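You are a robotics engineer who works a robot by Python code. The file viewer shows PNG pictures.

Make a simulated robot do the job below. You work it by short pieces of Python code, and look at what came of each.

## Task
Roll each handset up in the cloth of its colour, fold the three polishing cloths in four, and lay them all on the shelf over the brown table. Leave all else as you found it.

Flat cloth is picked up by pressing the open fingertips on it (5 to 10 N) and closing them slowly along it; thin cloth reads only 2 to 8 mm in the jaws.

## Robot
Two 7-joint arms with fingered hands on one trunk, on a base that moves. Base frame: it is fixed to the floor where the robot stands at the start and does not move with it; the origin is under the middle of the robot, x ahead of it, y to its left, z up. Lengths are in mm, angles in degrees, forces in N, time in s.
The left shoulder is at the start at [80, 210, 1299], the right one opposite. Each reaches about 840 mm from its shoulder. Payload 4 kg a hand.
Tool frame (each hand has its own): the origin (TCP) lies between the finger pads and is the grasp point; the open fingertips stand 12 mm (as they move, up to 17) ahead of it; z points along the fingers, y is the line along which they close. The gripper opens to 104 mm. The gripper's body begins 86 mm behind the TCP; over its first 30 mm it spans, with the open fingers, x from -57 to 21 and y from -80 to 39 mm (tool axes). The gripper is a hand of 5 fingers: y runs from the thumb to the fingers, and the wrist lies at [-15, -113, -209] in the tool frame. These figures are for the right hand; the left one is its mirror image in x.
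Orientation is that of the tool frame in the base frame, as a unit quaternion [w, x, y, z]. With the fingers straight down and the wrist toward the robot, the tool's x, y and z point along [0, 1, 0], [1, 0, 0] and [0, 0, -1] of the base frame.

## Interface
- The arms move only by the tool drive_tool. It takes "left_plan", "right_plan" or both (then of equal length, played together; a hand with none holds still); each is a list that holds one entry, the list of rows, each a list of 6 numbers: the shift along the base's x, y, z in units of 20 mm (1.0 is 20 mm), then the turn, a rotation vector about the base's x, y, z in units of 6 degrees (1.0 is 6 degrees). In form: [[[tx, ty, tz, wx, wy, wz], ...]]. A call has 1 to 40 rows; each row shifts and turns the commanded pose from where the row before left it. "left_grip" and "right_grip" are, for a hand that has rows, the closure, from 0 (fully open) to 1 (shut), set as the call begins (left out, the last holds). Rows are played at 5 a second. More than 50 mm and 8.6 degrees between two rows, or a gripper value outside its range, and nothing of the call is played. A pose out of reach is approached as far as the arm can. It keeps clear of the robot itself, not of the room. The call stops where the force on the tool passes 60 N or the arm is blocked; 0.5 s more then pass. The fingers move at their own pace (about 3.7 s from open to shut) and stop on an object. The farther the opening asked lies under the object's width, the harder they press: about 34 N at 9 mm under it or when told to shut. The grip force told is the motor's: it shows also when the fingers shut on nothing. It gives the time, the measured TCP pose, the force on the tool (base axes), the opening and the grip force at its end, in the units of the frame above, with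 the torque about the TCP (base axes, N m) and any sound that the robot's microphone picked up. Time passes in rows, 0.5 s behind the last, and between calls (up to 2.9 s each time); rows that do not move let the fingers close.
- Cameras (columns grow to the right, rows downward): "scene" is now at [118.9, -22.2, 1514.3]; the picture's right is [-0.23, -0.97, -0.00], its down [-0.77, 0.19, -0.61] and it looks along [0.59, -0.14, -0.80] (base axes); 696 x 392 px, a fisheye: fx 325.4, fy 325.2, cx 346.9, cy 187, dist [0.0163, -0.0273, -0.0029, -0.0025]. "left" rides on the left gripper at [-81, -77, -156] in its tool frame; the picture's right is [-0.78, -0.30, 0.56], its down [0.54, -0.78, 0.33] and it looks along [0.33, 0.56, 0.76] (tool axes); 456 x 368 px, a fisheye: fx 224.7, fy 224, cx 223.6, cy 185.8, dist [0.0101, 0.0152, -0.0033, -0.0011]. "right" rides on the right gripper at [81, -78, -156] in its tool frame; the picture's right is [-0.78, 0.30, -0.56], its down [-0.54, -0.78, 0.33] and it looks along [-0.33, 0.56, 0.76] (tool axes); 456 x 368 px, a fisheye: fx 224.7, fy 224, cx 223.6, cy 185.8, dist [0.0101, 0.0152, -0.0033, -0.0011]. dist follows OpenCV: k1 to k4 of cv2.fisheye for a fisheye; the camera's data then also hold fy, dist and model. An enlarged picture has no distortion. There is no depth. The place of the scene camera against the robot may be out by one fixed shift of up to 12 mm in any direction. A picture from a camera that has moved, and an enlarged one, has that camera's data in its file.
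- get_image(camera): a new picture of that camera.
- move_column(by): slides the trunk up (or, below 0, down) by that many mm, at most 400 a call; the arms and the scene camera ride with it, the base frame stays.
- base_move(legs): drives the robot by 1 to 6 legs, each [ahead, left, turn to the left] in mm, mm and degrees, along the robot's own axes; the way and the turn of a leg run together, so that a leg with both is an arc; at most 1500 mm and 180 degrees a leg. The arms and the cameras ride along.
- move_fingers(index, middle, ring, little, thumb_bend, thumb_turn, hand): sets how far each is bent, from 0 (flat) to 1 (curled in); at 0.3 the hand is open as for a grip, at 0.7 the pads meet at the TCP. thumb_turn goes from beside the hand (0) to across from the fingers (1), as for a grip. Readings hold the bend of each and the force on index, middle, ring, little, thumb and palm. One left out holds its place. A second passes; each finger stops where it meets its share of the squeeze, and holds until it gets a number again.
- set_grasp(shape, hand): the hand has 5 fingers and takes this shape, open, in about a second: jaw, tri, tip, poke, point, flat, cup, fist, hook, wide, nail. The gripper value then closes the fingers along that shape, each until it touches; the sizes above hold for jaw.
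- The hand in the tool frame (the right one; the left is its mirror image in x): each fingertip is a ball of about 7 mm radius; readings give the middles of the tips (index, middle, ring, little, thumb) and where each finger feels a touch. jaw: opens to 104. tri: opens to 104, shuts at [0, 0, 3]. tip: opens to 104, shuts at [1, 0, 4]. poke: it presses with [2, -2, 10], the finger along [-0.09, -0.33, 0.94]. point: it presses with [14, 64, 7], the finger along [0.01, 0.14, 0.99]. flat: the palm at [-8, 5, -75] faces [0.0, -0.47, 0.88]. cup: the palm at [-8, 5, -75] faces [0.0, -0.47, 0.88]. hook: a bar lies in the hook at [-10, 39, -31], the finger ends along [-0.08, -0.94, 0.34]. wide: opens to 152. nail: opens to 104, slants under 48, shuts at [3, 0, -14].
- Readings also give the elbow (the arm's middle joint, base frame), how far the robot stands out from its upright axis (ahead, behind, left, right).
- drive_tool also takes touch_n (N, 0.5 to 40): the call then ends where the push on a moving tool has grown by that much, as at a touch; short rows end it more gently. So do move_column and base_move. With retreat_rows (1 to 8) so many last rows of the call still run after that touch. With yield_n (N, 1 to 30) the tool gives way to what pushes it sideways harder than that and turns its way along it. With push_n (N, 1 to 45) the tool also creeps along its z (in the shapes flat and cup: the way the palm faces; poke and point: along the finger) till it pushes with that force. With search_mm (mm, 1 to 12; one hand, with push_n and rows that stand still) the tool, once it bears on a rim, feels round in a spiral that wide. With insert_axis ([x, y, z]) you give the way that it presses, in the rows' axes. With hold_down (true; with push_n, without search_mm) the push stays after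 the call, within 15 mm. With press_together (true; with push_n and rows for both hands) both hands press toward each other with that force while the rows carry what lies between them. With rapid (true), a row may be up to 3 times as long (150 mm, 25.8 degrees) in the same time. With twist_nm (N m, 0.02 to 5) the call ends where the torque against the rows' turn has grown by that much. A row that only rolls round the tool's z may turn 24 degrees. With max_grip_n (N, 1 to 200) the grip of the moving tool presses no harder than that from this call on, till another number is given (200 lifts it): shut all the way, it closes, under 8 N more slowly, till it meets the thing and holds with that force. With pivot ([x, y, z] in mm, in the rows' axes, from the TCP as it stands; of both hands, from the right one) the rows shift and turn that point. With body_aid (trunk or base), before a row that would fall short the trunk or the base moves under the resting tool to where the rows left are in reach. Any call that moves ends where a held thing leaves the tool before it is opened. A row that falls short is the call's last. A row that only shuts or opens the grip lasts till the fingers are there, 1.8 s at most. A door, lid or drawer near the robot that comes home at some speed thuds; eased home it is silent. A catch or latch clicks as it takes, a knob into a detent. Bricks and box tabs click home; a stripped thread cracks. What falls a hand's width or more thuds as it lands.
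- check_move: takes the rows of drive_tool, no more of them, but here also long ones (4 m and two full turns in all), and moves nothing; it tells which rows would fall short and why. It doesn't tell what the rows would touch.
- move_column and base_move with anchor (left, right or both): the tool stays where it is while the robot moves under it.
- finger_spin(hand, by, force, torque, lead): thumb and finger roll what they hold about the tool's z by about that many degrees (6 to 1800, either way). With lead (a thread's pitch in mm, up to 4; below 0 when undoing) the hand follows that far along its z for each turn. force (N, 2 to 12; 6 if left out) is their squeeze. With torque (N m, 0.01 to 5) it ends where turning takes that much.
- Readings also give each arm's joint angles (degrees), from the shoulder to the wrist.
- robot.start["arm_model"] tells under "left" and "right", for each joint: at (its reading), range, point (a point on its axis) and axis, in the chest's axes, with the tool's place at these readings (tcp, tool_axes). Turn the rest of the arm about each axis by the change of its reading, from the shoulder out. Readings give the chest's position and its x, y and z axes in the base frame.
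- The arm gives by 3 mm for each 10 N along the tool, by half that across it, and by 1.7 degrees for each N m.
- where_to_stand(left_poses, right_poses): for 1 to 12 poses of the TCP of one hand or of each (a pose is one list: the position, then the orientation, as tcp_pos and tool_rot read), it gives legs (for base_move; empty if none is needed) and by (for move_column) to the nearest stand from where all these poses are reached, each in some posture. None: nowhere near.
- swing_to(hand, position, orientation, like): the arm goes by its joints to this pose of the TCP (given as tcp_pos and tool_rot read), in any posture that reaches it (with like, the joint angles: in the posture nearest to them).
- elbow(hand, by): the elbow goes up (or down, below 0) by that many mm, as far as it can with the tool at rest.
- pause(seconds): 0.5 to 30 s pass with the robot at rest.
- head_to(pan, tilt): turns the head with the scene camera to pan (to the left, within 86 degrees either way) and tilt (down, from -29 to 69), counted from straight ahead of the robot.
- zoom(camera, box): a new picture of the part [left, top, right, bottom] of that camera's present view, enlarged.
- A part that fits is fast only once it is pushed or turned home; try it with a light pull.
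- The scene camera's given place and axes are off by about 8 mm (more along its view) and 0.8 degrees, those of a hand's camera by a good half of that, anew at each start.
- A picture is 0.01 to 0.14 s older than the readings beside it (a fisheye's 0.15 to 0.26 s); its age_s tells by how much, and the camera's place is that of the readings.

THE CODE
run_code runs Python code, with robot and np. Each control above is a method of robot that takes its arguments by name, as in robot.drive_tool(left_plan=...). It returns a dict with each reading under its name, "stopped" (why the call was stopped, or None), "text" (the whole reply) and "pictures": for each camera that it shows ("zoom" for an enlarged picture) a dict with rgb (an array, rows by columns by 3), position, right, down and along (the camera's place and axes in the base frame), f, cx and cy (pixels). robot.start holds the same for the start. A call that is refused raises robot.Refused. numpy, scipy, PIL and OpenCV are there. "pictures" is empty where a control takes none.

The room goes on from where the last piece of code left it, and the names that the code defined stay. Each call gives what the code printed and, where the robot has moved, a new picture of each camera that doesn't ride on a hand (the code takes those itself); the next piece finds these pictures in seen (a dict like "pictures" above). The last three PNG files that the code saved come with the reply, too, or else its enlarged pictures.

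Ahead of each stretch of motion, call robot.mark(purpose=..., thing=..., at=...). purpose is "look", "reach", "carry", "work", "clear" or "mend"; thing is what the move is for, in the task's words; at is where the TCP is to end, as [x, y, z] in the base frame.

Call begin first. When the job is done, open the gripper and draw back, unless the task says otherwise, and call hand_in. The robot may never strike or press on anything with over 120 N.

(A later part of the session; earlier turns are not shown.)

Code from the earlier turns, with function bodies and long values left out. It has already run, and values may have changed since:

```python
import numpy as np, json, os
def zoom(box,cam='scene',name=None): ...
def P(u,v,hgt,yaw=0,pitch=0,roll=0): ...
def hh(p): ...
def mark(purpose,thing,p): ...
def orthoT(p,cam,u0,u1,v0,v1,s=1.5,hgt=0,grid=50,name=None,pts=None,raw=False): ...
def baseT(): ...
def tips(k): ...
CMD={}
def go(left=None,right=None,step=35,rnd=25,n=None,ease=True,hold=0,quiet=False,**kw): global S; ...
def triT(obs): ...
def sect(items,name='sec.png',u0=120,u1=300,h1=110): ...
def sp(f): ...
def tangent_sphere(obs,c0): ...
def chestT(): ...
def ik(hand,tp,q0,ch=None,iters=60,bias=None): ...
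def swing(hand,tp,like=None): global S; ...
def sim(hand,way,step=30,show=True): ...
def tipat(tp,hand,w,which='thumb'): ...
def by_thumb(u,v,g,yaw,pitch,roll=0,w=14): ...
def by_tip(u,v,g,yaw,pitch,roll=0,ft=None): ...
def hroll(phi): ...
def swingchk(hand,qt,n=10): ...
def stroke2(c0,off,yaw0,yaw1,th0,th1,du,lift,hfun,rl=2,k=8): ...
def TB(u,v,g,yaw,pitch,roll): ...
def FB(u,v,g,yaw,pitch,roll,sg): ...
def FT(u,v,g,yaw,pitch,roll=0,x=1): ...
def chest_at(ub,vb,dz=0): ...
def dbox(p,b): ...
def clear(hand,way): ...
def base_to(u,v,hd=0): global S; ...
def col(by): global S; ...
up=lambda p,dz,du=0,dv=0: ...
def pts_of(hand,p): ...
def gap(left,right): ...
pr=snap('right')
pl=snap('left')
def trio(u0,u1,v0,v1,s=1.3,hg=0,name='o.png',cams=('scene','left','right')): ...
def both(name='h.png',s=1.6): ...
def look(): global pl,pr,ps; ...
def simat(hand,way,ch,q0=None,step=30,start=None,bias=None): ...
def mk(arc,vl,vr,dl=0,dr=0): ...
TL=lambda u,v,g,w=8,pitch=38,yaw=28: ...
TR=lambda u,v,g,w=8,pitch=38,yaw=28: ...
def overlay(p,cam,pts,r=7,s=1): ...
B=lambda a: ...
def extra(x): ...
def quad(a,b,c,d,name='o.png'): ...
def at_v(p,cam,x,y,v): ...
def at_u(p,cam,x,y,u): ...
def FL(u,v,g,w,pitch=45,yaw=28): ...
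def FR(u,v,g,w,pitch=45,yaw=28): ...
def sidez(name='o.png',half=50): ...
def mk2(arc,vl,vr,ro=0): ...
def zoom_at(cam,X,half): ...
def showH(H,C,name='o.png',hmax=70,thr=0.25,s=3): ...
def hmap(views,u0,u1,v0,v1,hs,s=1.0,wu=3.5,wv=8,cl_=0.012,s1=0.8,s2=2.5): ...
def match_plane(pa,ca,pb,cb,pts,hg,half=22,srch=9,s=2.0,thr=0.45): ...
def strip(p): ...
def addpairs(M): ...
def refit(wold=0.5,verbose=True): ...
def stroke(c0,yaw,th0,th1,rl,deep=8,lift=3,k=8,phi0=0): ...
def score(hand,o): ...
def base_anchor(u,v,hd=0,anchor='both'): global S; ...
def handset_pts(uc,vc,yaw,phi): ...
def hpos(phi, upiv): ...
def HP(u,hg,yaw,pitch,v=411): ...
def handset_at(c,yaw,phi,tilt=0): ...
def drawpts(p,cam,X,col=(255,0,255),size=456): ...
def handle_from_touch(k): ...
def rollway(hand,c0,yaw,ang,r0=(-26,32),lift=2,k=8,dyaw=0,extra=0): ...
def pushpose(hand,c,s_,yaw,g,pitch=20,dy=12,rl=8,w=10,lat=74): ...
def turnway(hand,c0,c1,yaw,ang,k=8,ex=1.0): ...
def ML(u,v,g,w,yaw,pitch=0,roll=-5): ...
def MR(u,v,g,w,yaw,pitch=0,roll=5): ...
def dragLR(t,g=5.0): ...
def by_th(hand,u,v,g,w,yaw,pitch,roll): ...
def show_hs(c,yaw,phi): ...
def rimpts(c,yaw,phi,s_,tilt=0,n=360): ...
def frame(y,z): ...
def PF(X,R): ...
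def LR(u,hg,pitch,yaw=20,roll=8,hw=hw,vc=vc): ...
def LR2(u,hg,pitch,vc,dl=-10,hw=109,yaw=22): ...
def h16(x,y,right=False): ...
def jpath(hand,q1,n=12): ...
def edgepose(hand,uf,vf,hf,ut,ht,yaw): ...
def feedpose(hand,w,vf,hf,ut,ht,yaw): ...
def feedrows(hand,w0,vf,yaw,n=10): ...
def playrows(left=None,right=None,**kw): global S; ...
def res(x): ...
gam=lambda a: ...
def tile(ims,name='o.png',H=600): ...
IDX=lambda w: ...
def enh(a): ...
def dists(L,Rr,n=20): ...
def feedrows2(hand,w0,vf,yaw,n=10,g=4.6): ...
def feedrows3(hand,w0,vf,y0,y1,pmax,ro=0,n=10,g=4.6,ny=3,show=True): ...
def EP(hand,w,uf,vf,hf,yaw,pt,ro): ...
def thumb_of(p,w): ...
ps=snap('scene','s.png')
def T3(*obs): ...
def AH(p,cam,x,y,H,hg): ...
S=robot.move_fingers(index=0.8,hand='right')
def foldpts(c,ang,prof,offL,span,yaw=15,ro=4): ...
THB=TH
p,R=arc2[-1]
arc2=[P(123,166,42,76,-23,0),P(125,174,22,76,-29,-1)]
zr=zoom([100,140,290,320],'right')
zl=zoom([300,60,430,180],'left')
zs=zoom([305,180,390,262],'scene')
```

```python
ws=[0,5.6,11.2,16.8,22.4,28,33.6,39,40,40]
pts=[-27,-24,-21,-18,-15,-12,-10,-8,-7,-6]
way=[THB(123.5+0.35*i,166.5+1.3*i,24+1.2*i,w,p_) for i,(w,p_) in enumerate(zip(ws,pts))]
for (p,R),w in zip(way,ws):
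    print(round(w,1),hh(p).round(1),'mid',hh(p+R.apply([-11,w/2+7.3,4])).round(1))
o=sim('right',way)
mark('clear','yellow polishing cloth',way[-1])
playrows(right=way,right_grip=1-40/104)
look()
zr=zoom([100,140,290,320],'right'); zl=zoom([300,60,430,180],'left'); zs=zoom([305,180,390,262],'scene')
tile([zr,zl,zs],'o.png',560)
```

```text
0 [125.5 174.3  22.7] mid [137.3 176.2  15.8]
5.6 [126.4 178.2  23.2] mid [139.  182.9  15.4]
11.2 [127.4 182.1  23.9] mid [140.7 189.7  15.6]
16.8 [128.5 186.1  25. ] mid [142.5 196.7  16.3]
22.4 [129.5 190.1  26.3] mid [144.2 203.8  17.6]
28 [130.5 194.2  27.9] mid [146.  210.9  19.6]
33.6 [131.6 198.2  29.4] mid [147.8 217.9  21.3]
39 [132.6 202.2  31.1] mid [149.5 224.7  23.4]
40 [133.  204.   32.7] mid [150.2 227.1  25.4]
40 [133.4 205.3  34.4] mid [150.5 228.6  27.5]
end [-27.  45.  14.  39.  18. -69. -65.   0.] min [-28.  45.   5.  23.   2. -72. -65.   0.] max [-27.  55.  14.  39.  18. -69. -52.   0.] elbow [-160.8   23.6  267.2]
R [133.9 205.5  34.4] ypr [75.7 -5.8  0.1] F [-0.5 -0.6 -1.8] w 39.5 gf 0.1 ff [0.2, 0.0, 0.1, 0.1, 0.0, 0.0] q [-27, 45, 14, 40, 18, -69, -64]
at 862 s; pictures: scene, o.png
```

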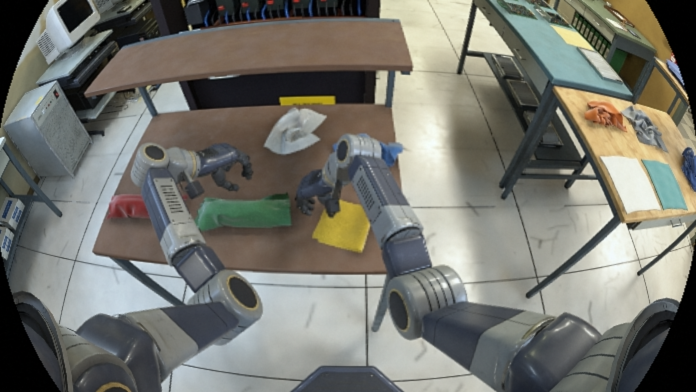

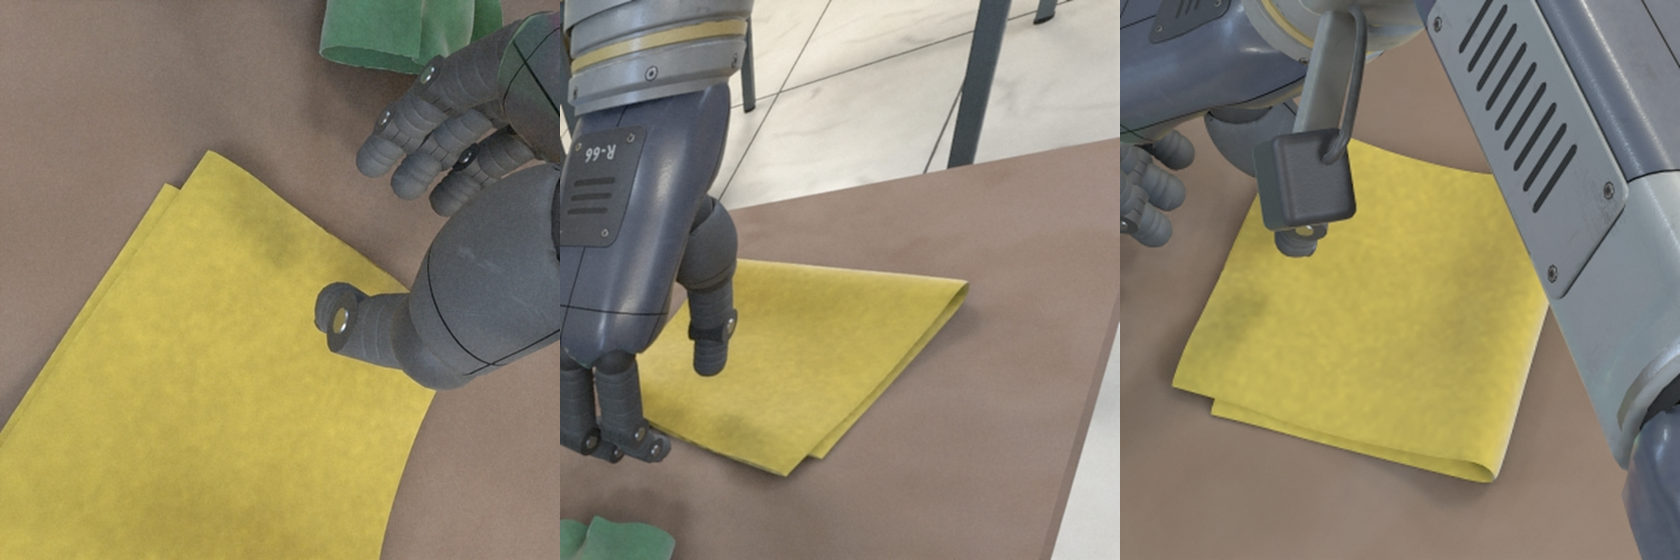

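```python
for x,y,hg in [(786,475,8),(822,458,2),(968,283,10)]:
    print(AH(zl,'left',x-560,y,560,hg).round(1))
for x,y,hg in [(210,152,8),(165,184,2)]:
    print(AH(zr,'right',x,y,560,hg).round(1))
print(S['left_fingertips'])
Rw=[P(138,185,85,72,0),P(150,90,150,55,14),P(175,10,175,35,25)]
Lw=[P(150,330,120,-38,8,-4),P(125,185,90,-36,2,-3),P(118,146,45,-34,0,-3),P(118,144,24,-34,0,-3)]
o=sim('right',Rw); o=sim('left',Lw); gap(Lw,Rw)
o=simat('left',[P(70,175,12,-26,0,-3),P(38,270,12,-21,0,-3),P(36,510,12,-21,0,-3)],chestT(),q0=o[-1][:7],start=Lw[-1]); print(o[[0,len(o)//2,-1]].round())
```

```text
[ 81.1 225.5   8. ]
[ 71.7 208.7   2. ]
[ 44.5 101.9  10. ]
[ 80.  221.7   8. ]
[ 69.7 208.    2. ]
[[-8.1, 17.7, 5.1], [8.4, 17.5, 3.3], [25.1, -6.8, -54.7], [35.6, -8.1, -62.1], [-0.1, -18.7, 3.0]]
end [-18.  23.  33.  88.  35. -67. -54.   0.] min [-27.  23.  14.  39.  18. -79. -65.   0.] max [-18.  45.  33.  88.  35. -67. -54.   0.] elbow [-241.6  -28.1  210.5]
end [-43.  26.  38.  69.   6. -58. -32.   0.] min [-43.  26.  38.  69.   5. -88. -72.   0.] max [ -6.  37.  45.  81.  23. -58. -32.   0.] elbow [-260.1  260.8  215.1]
hand gap min 58 at 11 end 115
[[ -43.   26.   38.   69.    6.  -58.  -32.    0. -260.  261.  215.]
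 [ -41.    1.   51.   91.   23.  -62.  -36.    0. -353.  341.  192.]
 [  -3.   24.   61.   76.   16.  -82.  -78.    0. -227.  325.  213.]]
at 862 s; pictures: none, as the robot has not moved
```

```python
Lw=[P(155,345,125,-38,8,-4),P(134,190,95,-36,2,-3),P(129,140,48,-34,0,-3),P(129,138,23,-34,0,-3)]
gap(Lw,Rw)
mark('reach','yellow polishing cloth',Lw[-1])
go(left=Lw,right=Rw,step=30,left_grip=1-50/104)
print(tips('left').round(1))
look(); both()
```

```text
hand gap min 54 at 12 end 111
L [129.9 137.5  23.1] ypr [-34.   -0.1  -2.6] F [-0.3 -0.2 -1.1] w 48.3 gf 0.0 ff [0.0, 0.0, 0.0, 0.1, 0.1, 0.0] q [-42, 28, 38, 66, 4, -58, -32]
R [175.8  11.4 174.6] ypr [34.9 25.4  0.1] F [-2.3 -1.4 -1.7] w 39.5 gf 0.1 ff [0.0, 0.0, 0.0, 0.0, 0.1, 0.0] q [-20, 23, 34, 88, 35, -66, -54]
[[152.5 113.1  19.3]
 [161.2 126.5  18.8]
 [139.7 164.1  76.6]
 [144.7 173.8  83.6]
 [102.4 156.5  19.8]]
at 866 s; pictures: scene, h.png
```

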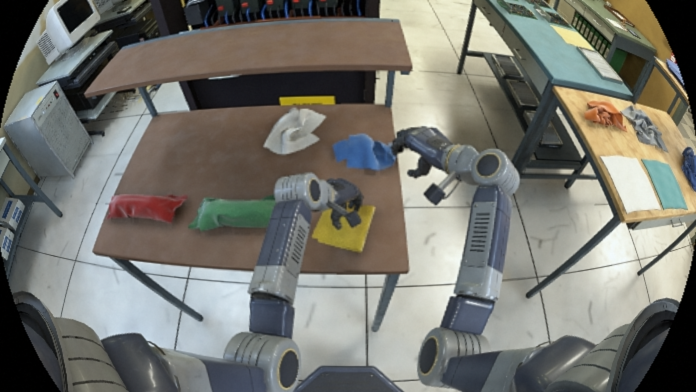

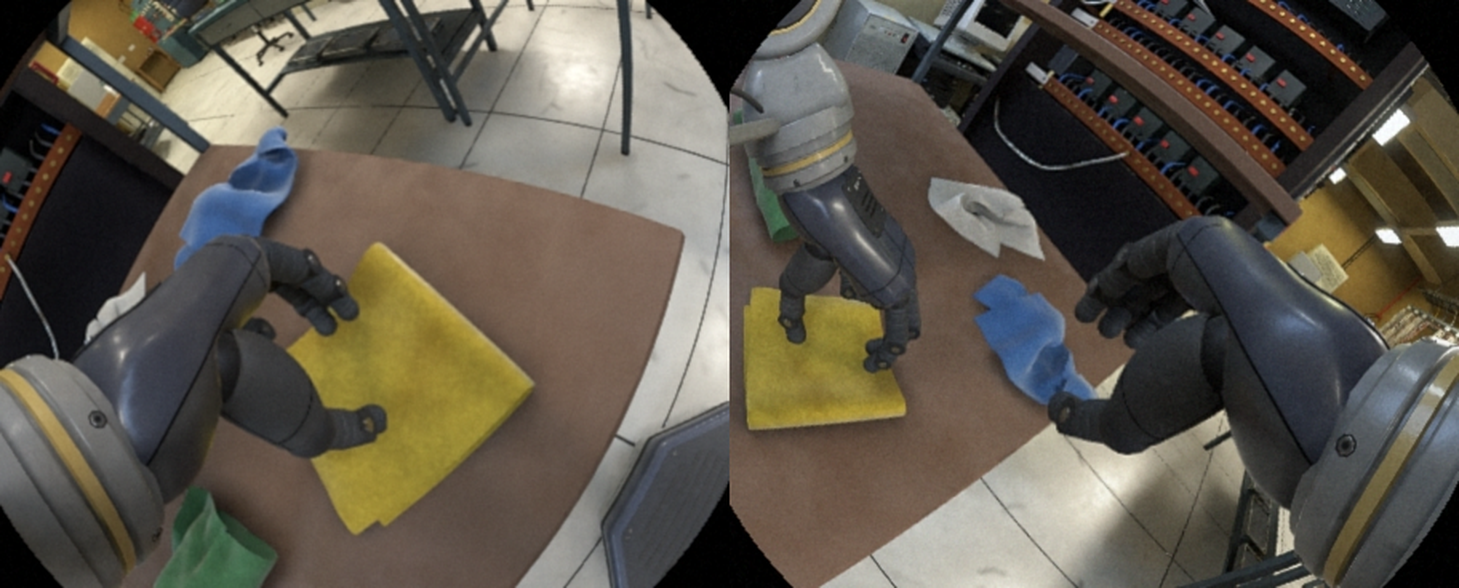

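```python
tgt=P(128,139,8.5,-34,0,-3)
mark('reach','yellow polishing cloth',tgt)
go(left=[tgt],n=4,touch_n=5)
print(tips('left').round(1))
```

```text
STOPPED: stopped in row 4 (left hand): the force on the tool changed by as much as was asked; the commanded pose now lies on the row's line, as far along as the tool got
L [130.7 138.   15.5] ypr [-33.8   0.2  -2.8] F [-0.6  0.2  1.9] w 50.2 gf 0.1 ff [0.1, 0.1, 0.0, 0.0, 0.0, 0.1] q [-41, 28, 38, 65, 5, -56, -33]
["stopped in row 4 (left hand): the force on the tool changed by as much as was asked; the commanded pose now lies on the row's line, as far along as the tool got"]
[[153.5 113.6  11.9]
 [161.6 126.8  11.1]
 [140.3 164.9  68.9]
 [145.3 174.7  75.7]
 [103.2 156.8  12.1]]
at 867 s; pictures: scene
```

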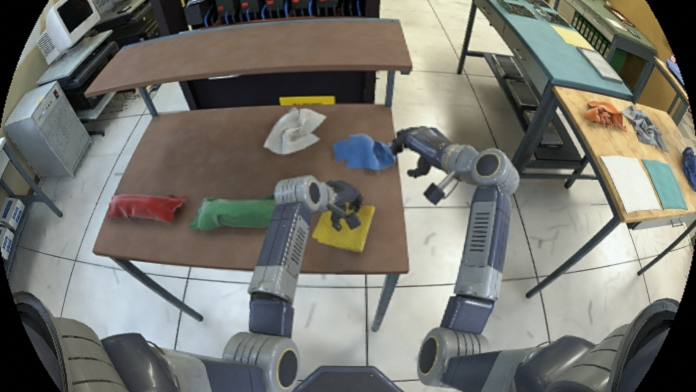

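```python
Lw=[P(128,139,13.8,-34,0,-3),P(95,150,13.8,-28,0,-3),P(72,172,13.8,-24,0,-3)]
mark('carry','yellow polishing cloth',P(44,510,14))
go(left=Lw,step=14,rnd=15)
look(); both()
```

```text
L [ 72.4 171.9  15.4] ypr [-24.1   0.2  -2.9] F [ 2.2 -1.6  4. ] w 50.5 gf 0.0 ff [0.0, 0.0, 0.0, 0.1, 0.0, 0.0] q [-51, 12, 40, 82, 4, -56, -15]
at 869 s; pictures: scene, h.png
```

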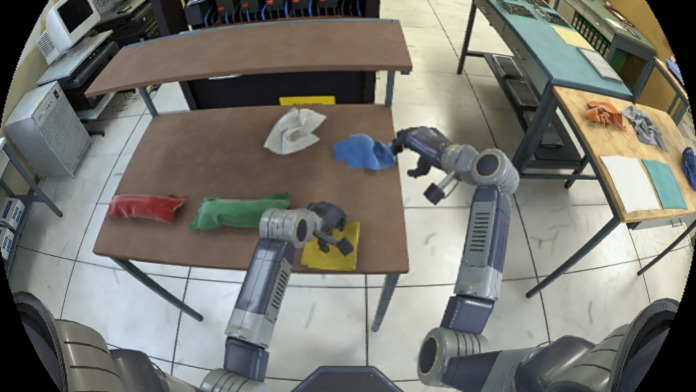

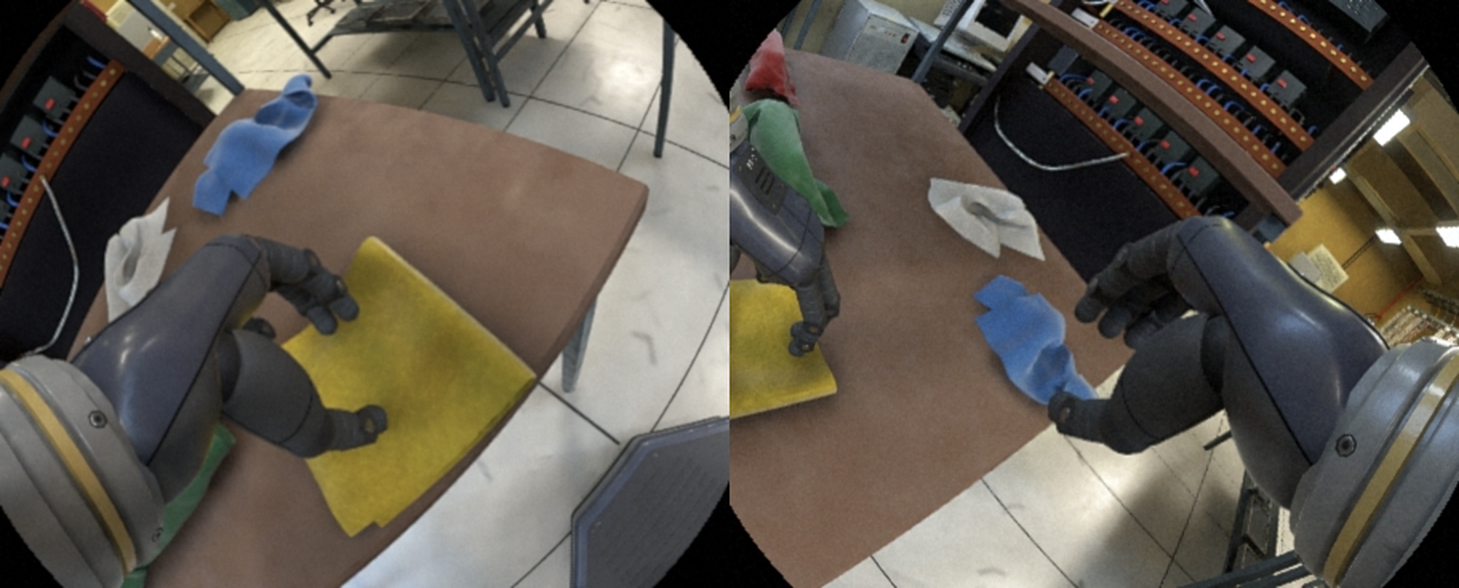

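```python
for x,y,hg in [(537,377,6),(381,527,2),(354,536,7),(372,237,8),(283,346,7)]:
    print(AH(pl,'left',x,y,589,hg).round(1))
orthoT(ps,'scene',-40,260,100,900,s=1.8,name='o.png')
```

```text
[ -6.3 119.4   6. ]
[  2.4 227.5   2. ]
[  7.7 240.8   7. ]
[125.5 107.6   8. ]
[129.6 200.6   7. ]
at 869 s; pictures: o.png
```

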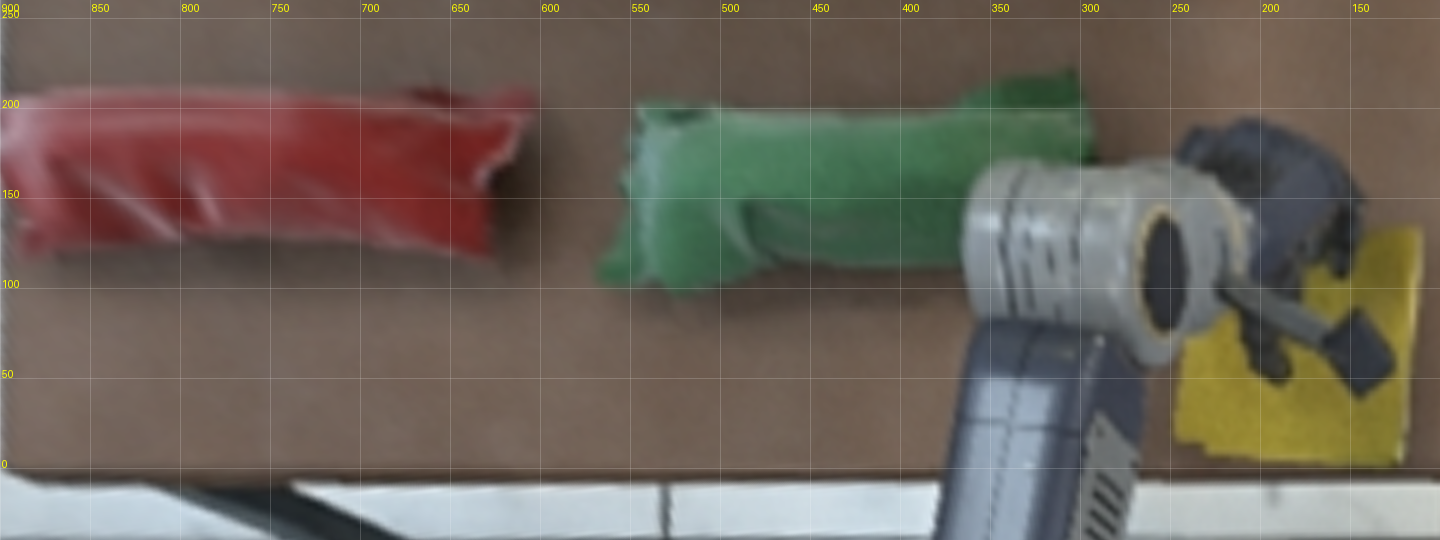

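```python
Lw=[P(46,196,13.9,-22,0,-3),P(39,235,13.9,-21,0,-3),P(38,350,13.9,-21,0,-3)]
o=sim('left',Lw+[P(38,475,13.9,-21,0,-3)])
go(left=Lw,step=20,rnd=15)
look(); both()
```

```text
end [-12.  19.  61.  80.  19. -80. -72.   0.] min [-53.   0.  40.  80.   4. -80. -72.   0.] max [-12.  19.  62.  92.  24. -56. -12.   0.] elbow [-254.1  311.9  205.8]
L [ 37.4 348.8  14.9] ypr [-21.2  -0.   -3.2] F [ 1.2 -1.1  3.3] w 50.9 gf 0.1 ff [0.0, 0.0, 0.1, 0.1, 0.0, 0.0] q [-36, 2, 51, 91, 24, -65, -41]
at 872 s; pictures: scene, h.png
```

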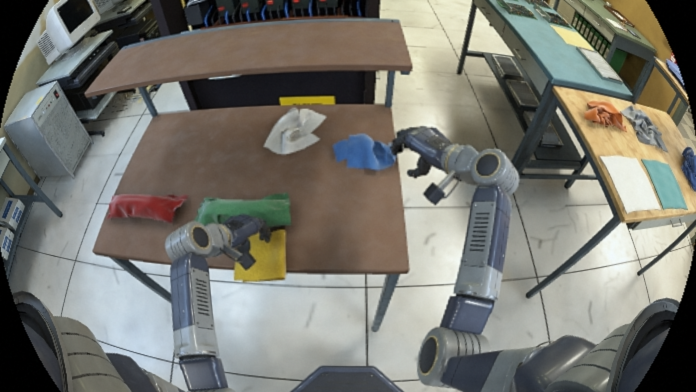

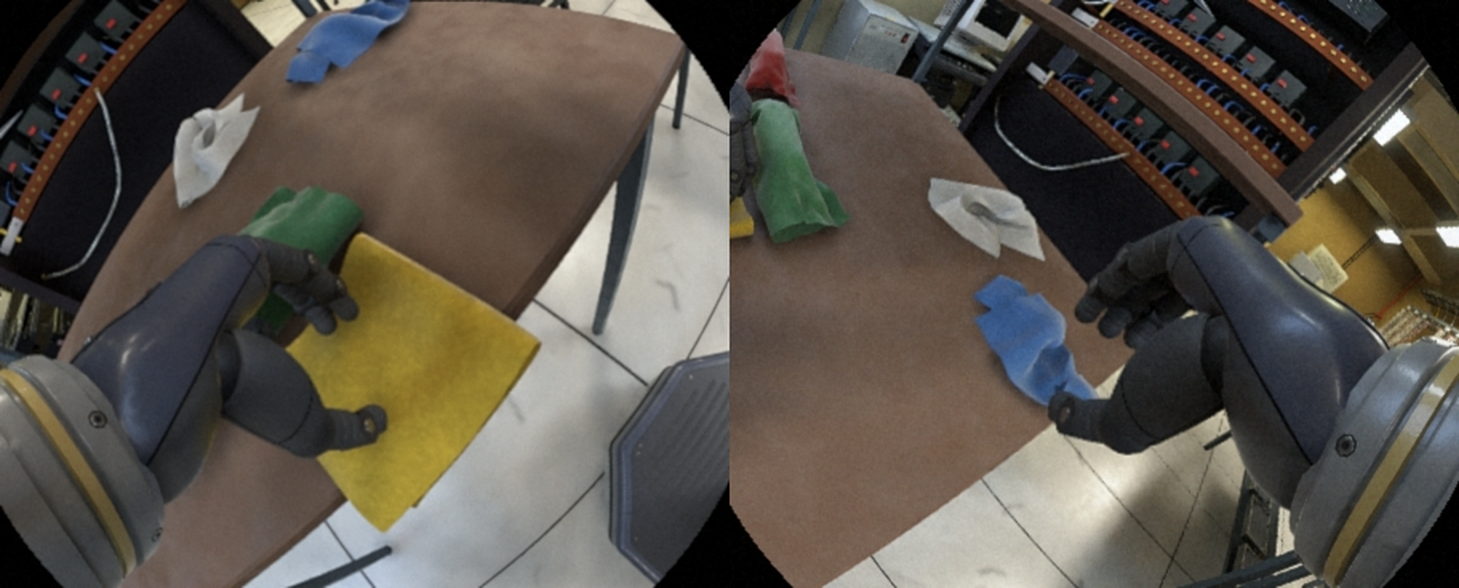

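```python
for x,y,hg in [(541,342,4),(415,508,-2),(383,532,4),(358,233,8),(288,348,7)]:
    print(AH(pl,'left',x,y,589,hg).round(1))
go(left=[P(40,470,13.9,-20,0,-3)],step=20)
mark('clear','yellow polishing cloth',P(60,450,110))
go(left=[P(38,470,50,-21,2,-3),P(50,440,115,-28,10,-3)],step=25)
look(); both()
```

```text
[-29.  278.2   4. ]
[-39.  380.7  -2. ]
[-38.5 400.5   4. ]
[105.1 290.6   8. ]
[ 87.6 377.8   7. ]
L [ 39.6 469.8  15.2] ypr [-20.3   0.2  -2.9] F [ 1.8 -2.8  2.7] w 50.5 gf 0.0 ff [0.0, 0.1, 0.0, 0.0, 0.0, 0.0] q [-13, 18, 61, 81, 20, -79, -70]
L [ 49.3 440.  113.6] ypr [-27.9   9.5  -3. ] F [-1.3 -0.1 -1.6] w 50.2 gf 0.0 ff [0.0, 0.1, 0.0, 0.0, 0.1, 0.0] q [-14, 21, 60, 95, 28, -94, -70]
at 876 s; pictures: scene, h.png
```

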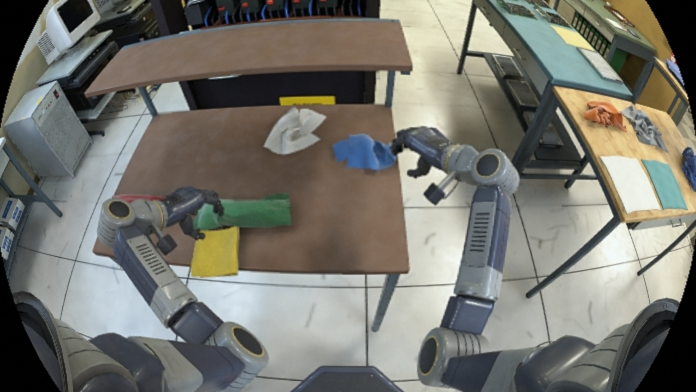

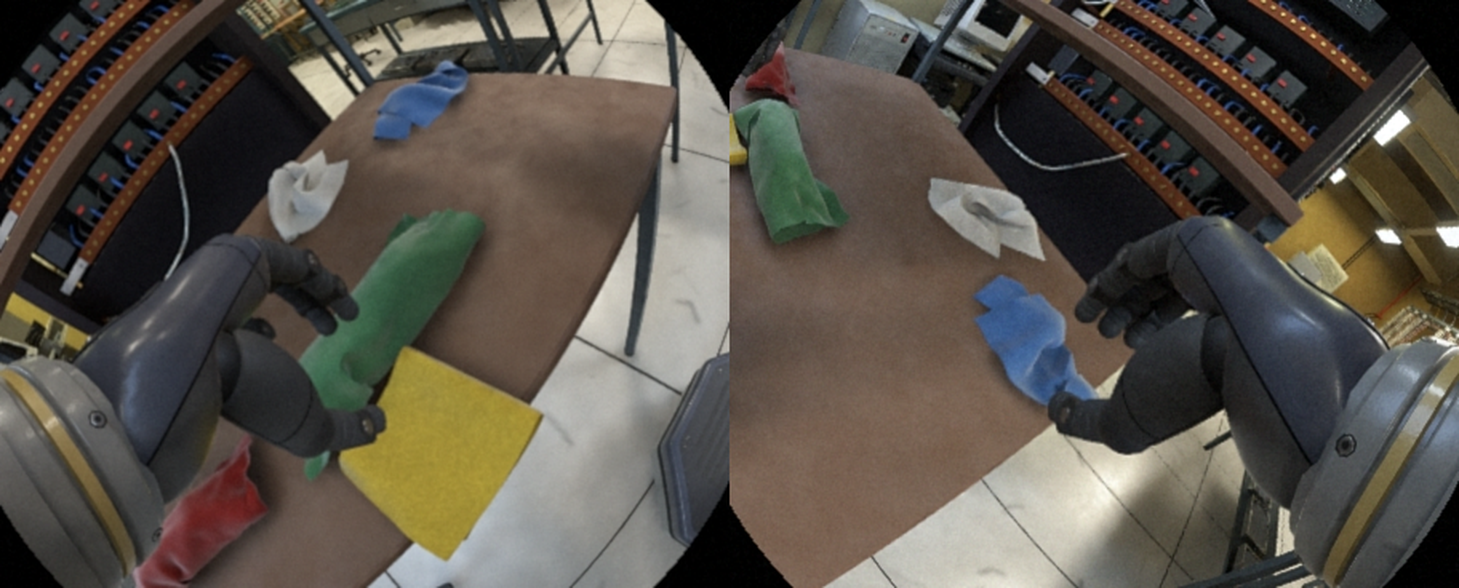

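```python
for x,y,hg in [(543,413,4),(446,560,4),(405,347,8),(341,458,7)]:
    print(AH(pl,'left',x,y,589,hg).round(1))
zs=zoom([325,115,415,185],'scene'); zr=zoom([140,160,245,265],'right'); zl=zoom([225,25,305,100],'left')
tile([zs],'a.png',800); tile([zr,zl],'b.png',750)
orthoT(zs,'scene',260,480,-50,220,s=4,name='o.png',grid=25)
```

```text
[-21.9 393.9   4. ]
[-36.6 515.1   4. ]
[106.8 412.6   8. ]
[ 86.3 521.7   7. ]
at 876 s; pictures: a.png, b.png, o.png
```

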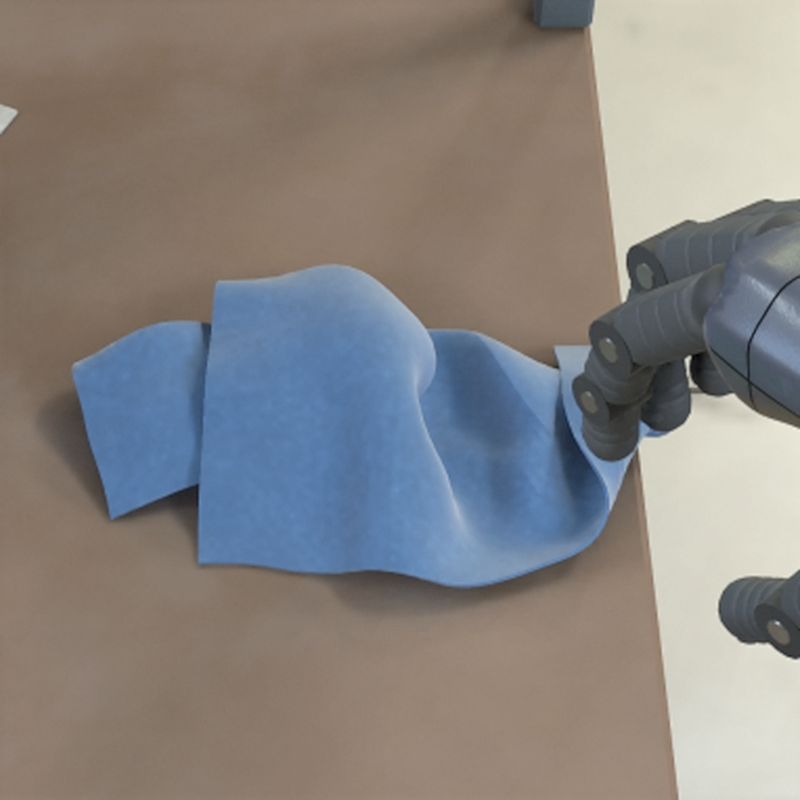

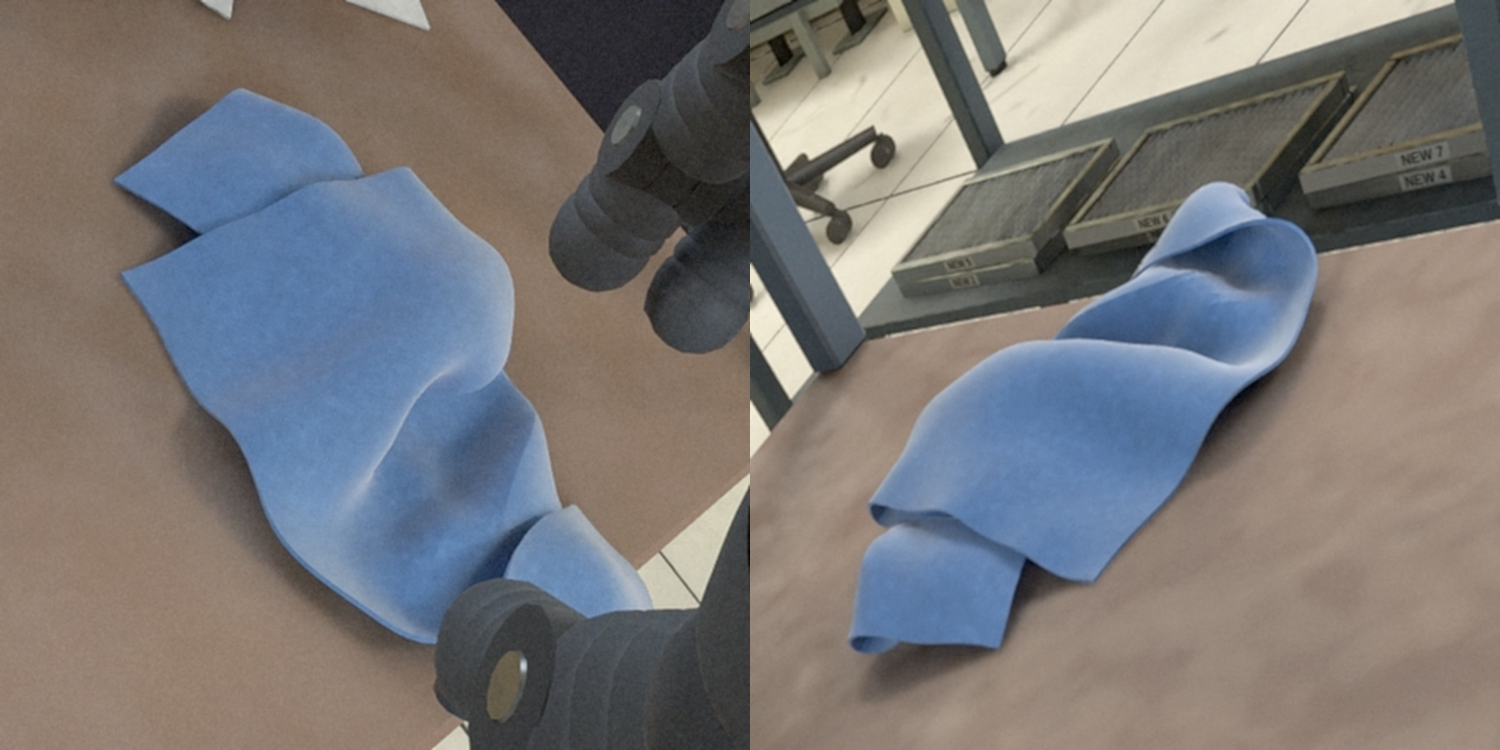

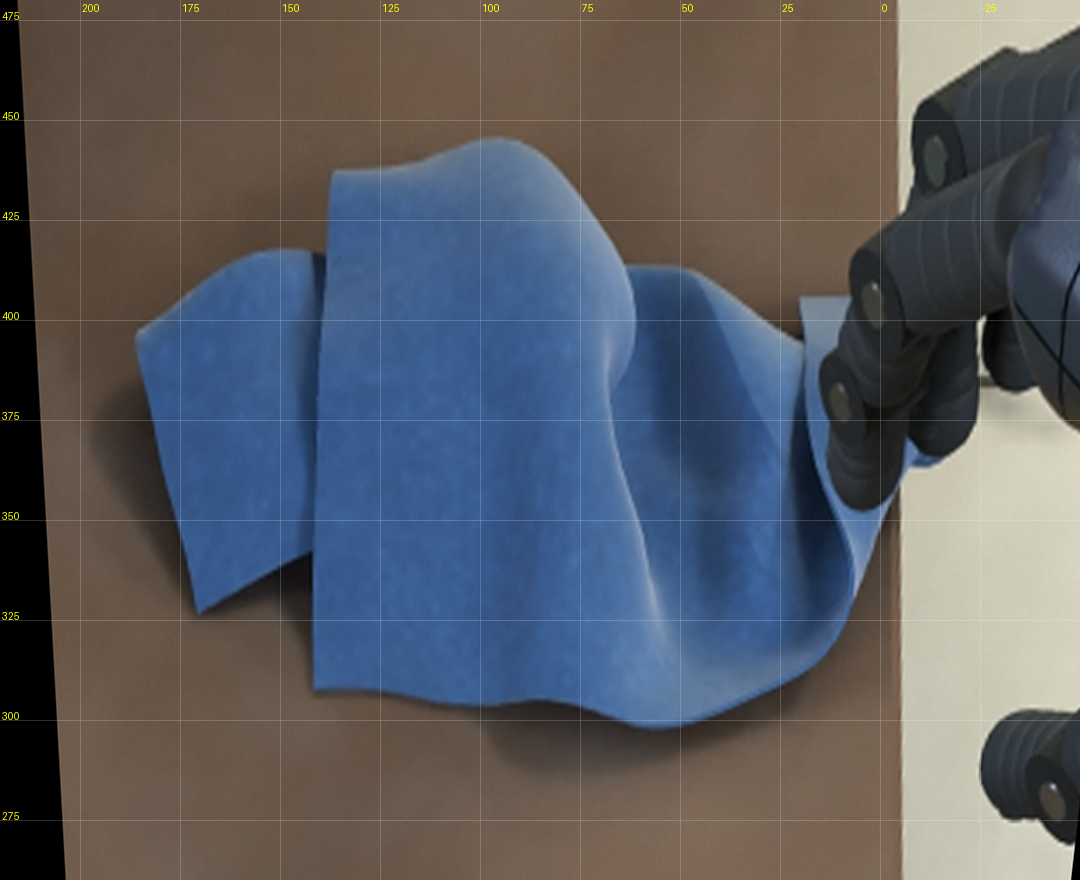

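```python
print('A',T3((zs,'scene',198,563,800),(zr,'right',122,273,750),(zl,'left',1094-750,582,750)))
print('B',T3((zs,'scene',111,518,800),(zr,'right',114,180,750),(zl,'left',1000-750,648,750)))
print('C',T3((zs,'scene',555,346,800),(zr,'right',573,506,750)))
print('Afar',T3((zs,'scene',217,282,800),(zr,'right',408,168,750),(zl,'left',872-750,505,750)))
for ub in (-320,-345):
    ch=chest_at(ub,135)
    Lw=[EP('left',38,325,131,50,20,-3,4),EP('left',38,325,131,4.4,20,-5,4)]
    o=simat('left',Lw,ch,start=P(146,440,114,-28,10,-3)); print(ub,o[-1].round())
    Lw2=[EP('left',38,200,220,4.4,15,-5,4),EP('left',38,31,220,4.4,15,-5,4),EP('left',38,31,220,4.4,15,25,4),EP('left',-1,-8,220,8,15,35,4)]
    o2=simat('left',Lw2,ch,q0=o[-1][:7],start=Lw[-1]); print(o2[-1].round(),o2.min(0).round(),o2.max(0).round())
    Rw2=[EP('right',38,250,15,4.4,15,-5,4),EP('right',38,31,10,4.4,15,-5,4),EP('right',38,31,10,4.4,15,25,4),EP('right',-1,-8,10,8,15,35,4)]
    o2=simat('right',Rw2,ch,start=P(273,11,175,35,25)); print(o2[-1].round(),o2.min(0).round(),o2.max(0).round())
```

```text
A (array([306. , 139.6,   1.6]), array([2.1, 1.5, 0.9]))
B (array([324.8, 168.6,   1.8]), array([1.9, 1.3, 0.9]))
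C (array([411.2,  18.2,  -4.9]), array([1., 1.]))
Afar (array([406.1, 133.9,  29.6]), array([2.2, 1.5, 0.9]))
-320 [-35.  46.  45.  39. -18. -48. -18.   0. -78. 217. 275.]
[ -47.  -38.   -3.   93. -115.  -34.  131.    0. -378.  495.  269.] [ -74.  -38.   -3.   39. -115.  -61.  -19.    0. -393.  217.  192.] [-35.  46.  54. 109.   4. -18. 131.   0. -78. 504. 275.]
[ -11.  -43.   -1.   94.  -17.   22.   17.    0. -455. -115.  288.] [ -42.  -43.   -1.   75.  -17.  -67.  -54.    0. -455. -184.  192.] [ -11.   24.   34.  110.   35.   22.   22.    0. -144.  -21.  288.]
-345 [-29.  52.  44.  28. -22. -43. -17.   0. -73. 225. 296.]
[ -45.  -36.   -0.   93. -116.  -28.  131.    0. -401.  481.  260.] [ -75.  -36.   -1.   28. -116.  -61.  -21.    0. -420.  220.  192.] [-29.  52.  55. 106.   4. -14. 131.   0. -73. 494. 296.]
[ -15.  -39.    1.   93.  -12.   19.   15.    0. -463. -127.  273.] [ -43.  -39.    1.   68.  -12.  -66.  -56.    0. -463. -177.  192.] [ -15.   28.   34.  107.   34.   19.   18.    0. -146.  -13.  273.]
at 876 s; pictures: none, as the robot has not moved
```

```python
for ub in (-400,-430,-455):
  for yw in (15,28):
    ch=chest_at(ub,125)
    Lw2=[EP('left',38,31,220,4.4,yw,-5,4),EP('left',38,31,220,4.4,yw,25,4),EP('left',-1,-8,220,8,yw,35,4)]
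    o2=simat('left',Lw2,ch,start=EP('left',38,150,220,4.4,yw,-5,4),q0=[-35,30,45,60,0,-55,-20]); print(ub,yw,'L',o2[-1,:8].round(),'j6max',o2[:,5].max().round(),'j5',o2[:,4].min().round(),o2[:,4].max().round())
    Rw2=[EP('right',38,31,12,4.4,yw,-5,4),EP('right',38,31,12,4.4,yw,25,4),EP('right',-1,-8,12,8,yw,35,4)]
    o2=simat('right',Rw2,ch,start=EP('right',38,150,12,4.4,yw,-5,4)); print('      R',o2[-1,:8].round(),'j6max',o2[:,5].max().round(),'j5',o2[:,4].min().round(),o2[:,4].max().round())
```

```text
-400 15 L [ -1. -29.  -8.  90. -42.  13.  37.   0.] j6max 13.0 j5 -42.0 5.0
      R [-20. -30.   3.  91.  -7.  12.  12.   0.] j6max 12.0 j5 -7.0 8.0
-400 28 L [-73. -37.  26.  89.  51.  18. -25.   0.] j6max 18.0 j5 6.0 52.0
      R [ -25.  -28.   16.   89.  119.  -24. -116.    0.] j6max -15.0 j5 11.0 119.0
-430 15 L [-10. -24.  -4.  88. -32.   9.  32.   0.] j6max 9.0 j5 -32.0 6.0
      R [-28. -25.   9.  88.   3.   9.   5.   0.] j6max 9.0 j5 1.0 10.0
-430 28 L [-93. -40.  34.  86.  74.  24. -36.   0.] j6max 24.0 j5 4.0 83.0
      R [ -29.  -23.   20.   86.  112.  -24. -109.    0.] j6max -21.0 j5 9.0 112.0
-455 15 L [-19. -19.   3.  86. -21.   6.  24.   0.] j6max 6.0 j5 -21.0 7.0
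      R [-38. -22.  17.  86.  15.   7.  -4.   0.] j6max 7.0 j5 -1.0 17.0
-455 28 L [ -43.  -20.   27.   84.  115.  -18. -108.    0.] j6max -15.0 j5 2.0 115.0
      R [ -31.  -19.   24.   84.  106.  -25. -104.    0.] j6max -25.0 j5 7.0 106.0
at 876 s; pictures: none, as the robot has not moved
```

```python
tgt=EP('left',38,328,130,4.6,20,-5,4)
mark('reach','blue polishing cloth',tgt)
S=robot.set_grasp(shape='jaw',hand='left')
base_to(-328,130)
Lw=[P(200,330,110,-28,6,-3),EP('left',38,320,150,60,22,-2,4),EP('left',38,328,130,16,20,-5,4)]
Rw=[P(235,-20,150,35,22)]
sim('left',Lw); sim('right',Rw); gap(Lw,Rw); clear('left',Lw); clear('right',Rw)
```

```text
base None [-327.3  133.     0.2] None
end [-33.  48.  44.  38. -19. -49. -18.   0.] min [-37.  21.  44.  38. -19. -93. -70.   0.] max [-14.  48.  60.  95.  27. -49. -18.   0.] elbow [-75.7 214.3 281.6]
end [-18.  19.  35.  90.  37. -70. -56.   0.] min [-19.  19.  34.  87.  36. -70. -56.   0.] max [-18.  23.  35.  90.  37. -67. -55.   0.] elbow [-174.1  -41.6  203. ]
hand gap min 63 at 30 end 63
left clear (shelf, table): {'wrist': (74, 185), 'cam': (131, 166), 'neck': (89, 139), 'back': (113, 70), 'fing': (159, 32)}
right clear (shelf, table): {'wrist': (194, 276), 'cam': (207, 243), 'neck': (146, 244), 'back': (67, 200), 'fing': (59, 174)}
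at 879 s; pictures: scene
```

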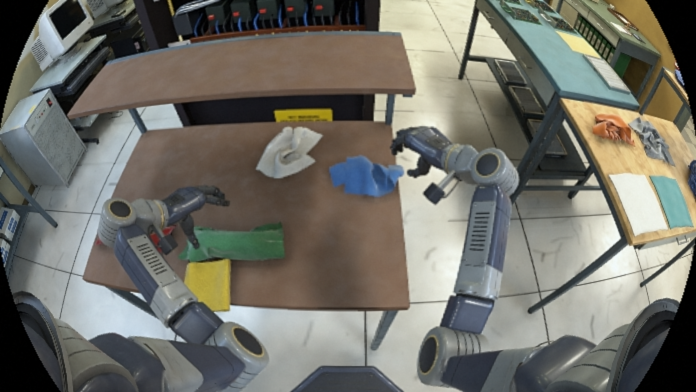

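```python
go(left=Lw,right=Rw,n=14,left_grip=1-38/104,right_grip=1-38/104)
print(tips('left').round(1))
look(); both()
zs=zoom([320,135,415,215],'scene'); tile([zs],'a.png',800)
```

```text
L [300.5 129.   22.9] ypr [-20.3  -4.7  -4.1] F [-0.3 -0.  -0.6] w 37.6 gf 0.0 ff [0.0, 0.0, 0.0, 0.0, 0.1, 0.0] q [-33, 47, 43, 40, -17, -49, -18]
R [234.9 -21.7 149.8] ypr [34.8 21.9  0. ] F [1.8 0.4 1.9] w 38.0 gf 0.1 ff [0.0, 0.1, 0.0, 0.1, 0.0, 0.0] q [-18, 18, 35, 91, 37, -69, -56]
[[321.6 114.5  17.1]
 [328.4 130.4  16.2]
 [334.8 144.5  18.6]
 [343.1 159.8  29.5]
 [274.7 138.5  21.8]]
at 883 s; pictures: scene, h.png, a.png
```

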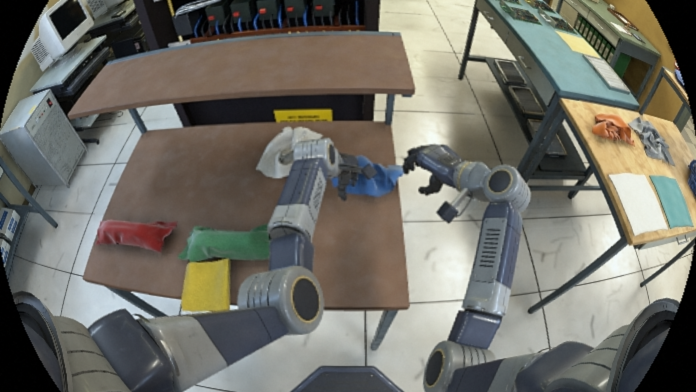

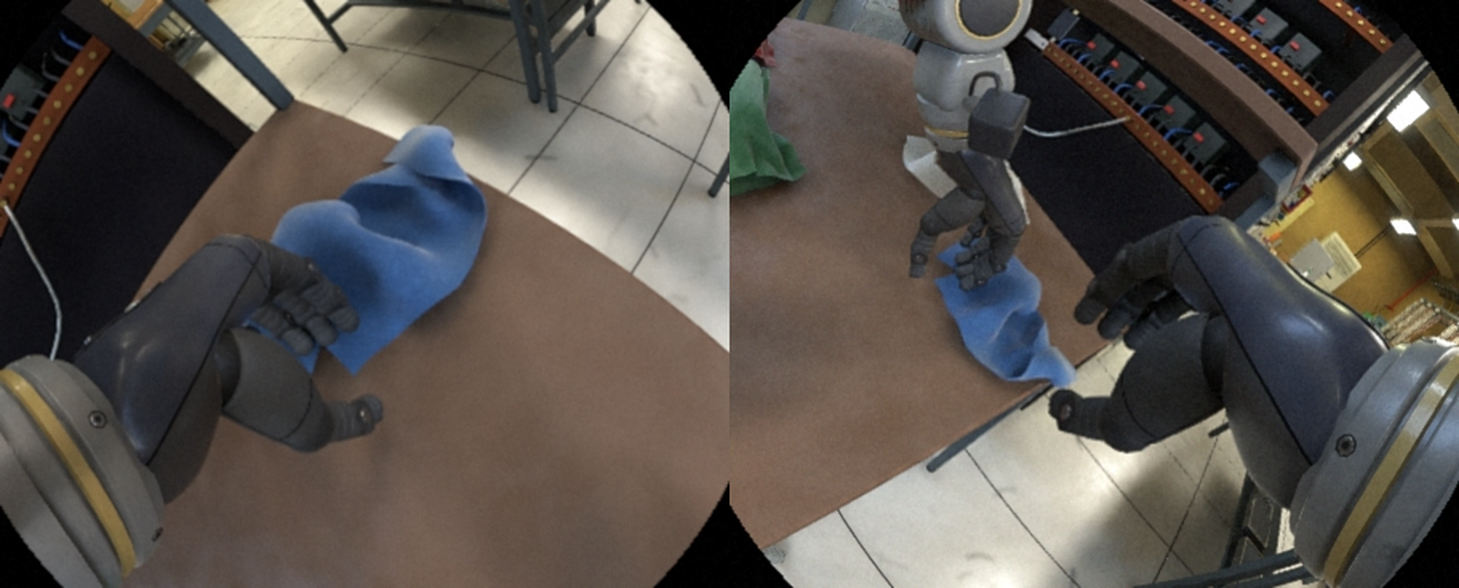

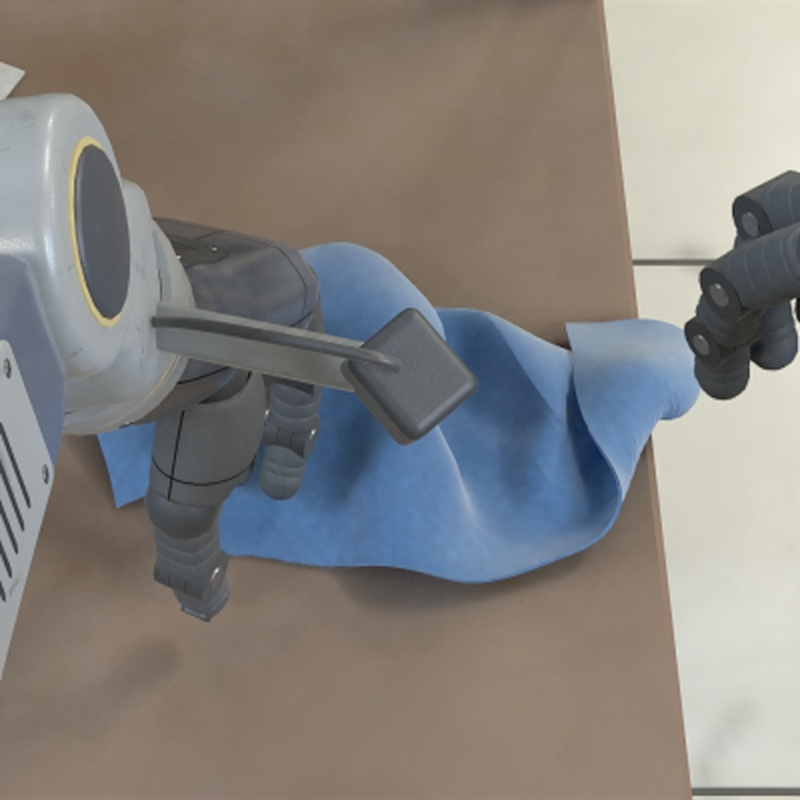

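```python
zl=zoom([140,150,280,290],'left'); zr=zoom([110,140,230,260],'right'); tile([zl,zr],'b.png',750)
print('A',T3((pl,'left',355,375,589),(pr,'right',936-730,279,589)), AH(pl,'left',355,375,589,1.5))
print('C',T3((pl,'left',384,161,589),(zs,'scene',566,323,800)))
```

```text
A (array([304. , 137.7,   4.5]), array([0.7, 0.7])) [305.  139.    1.5]
C (array([391.3,  21.1,  14.9]), array([1.3, 1.3]))
at 883 s; pictures: b.png
```

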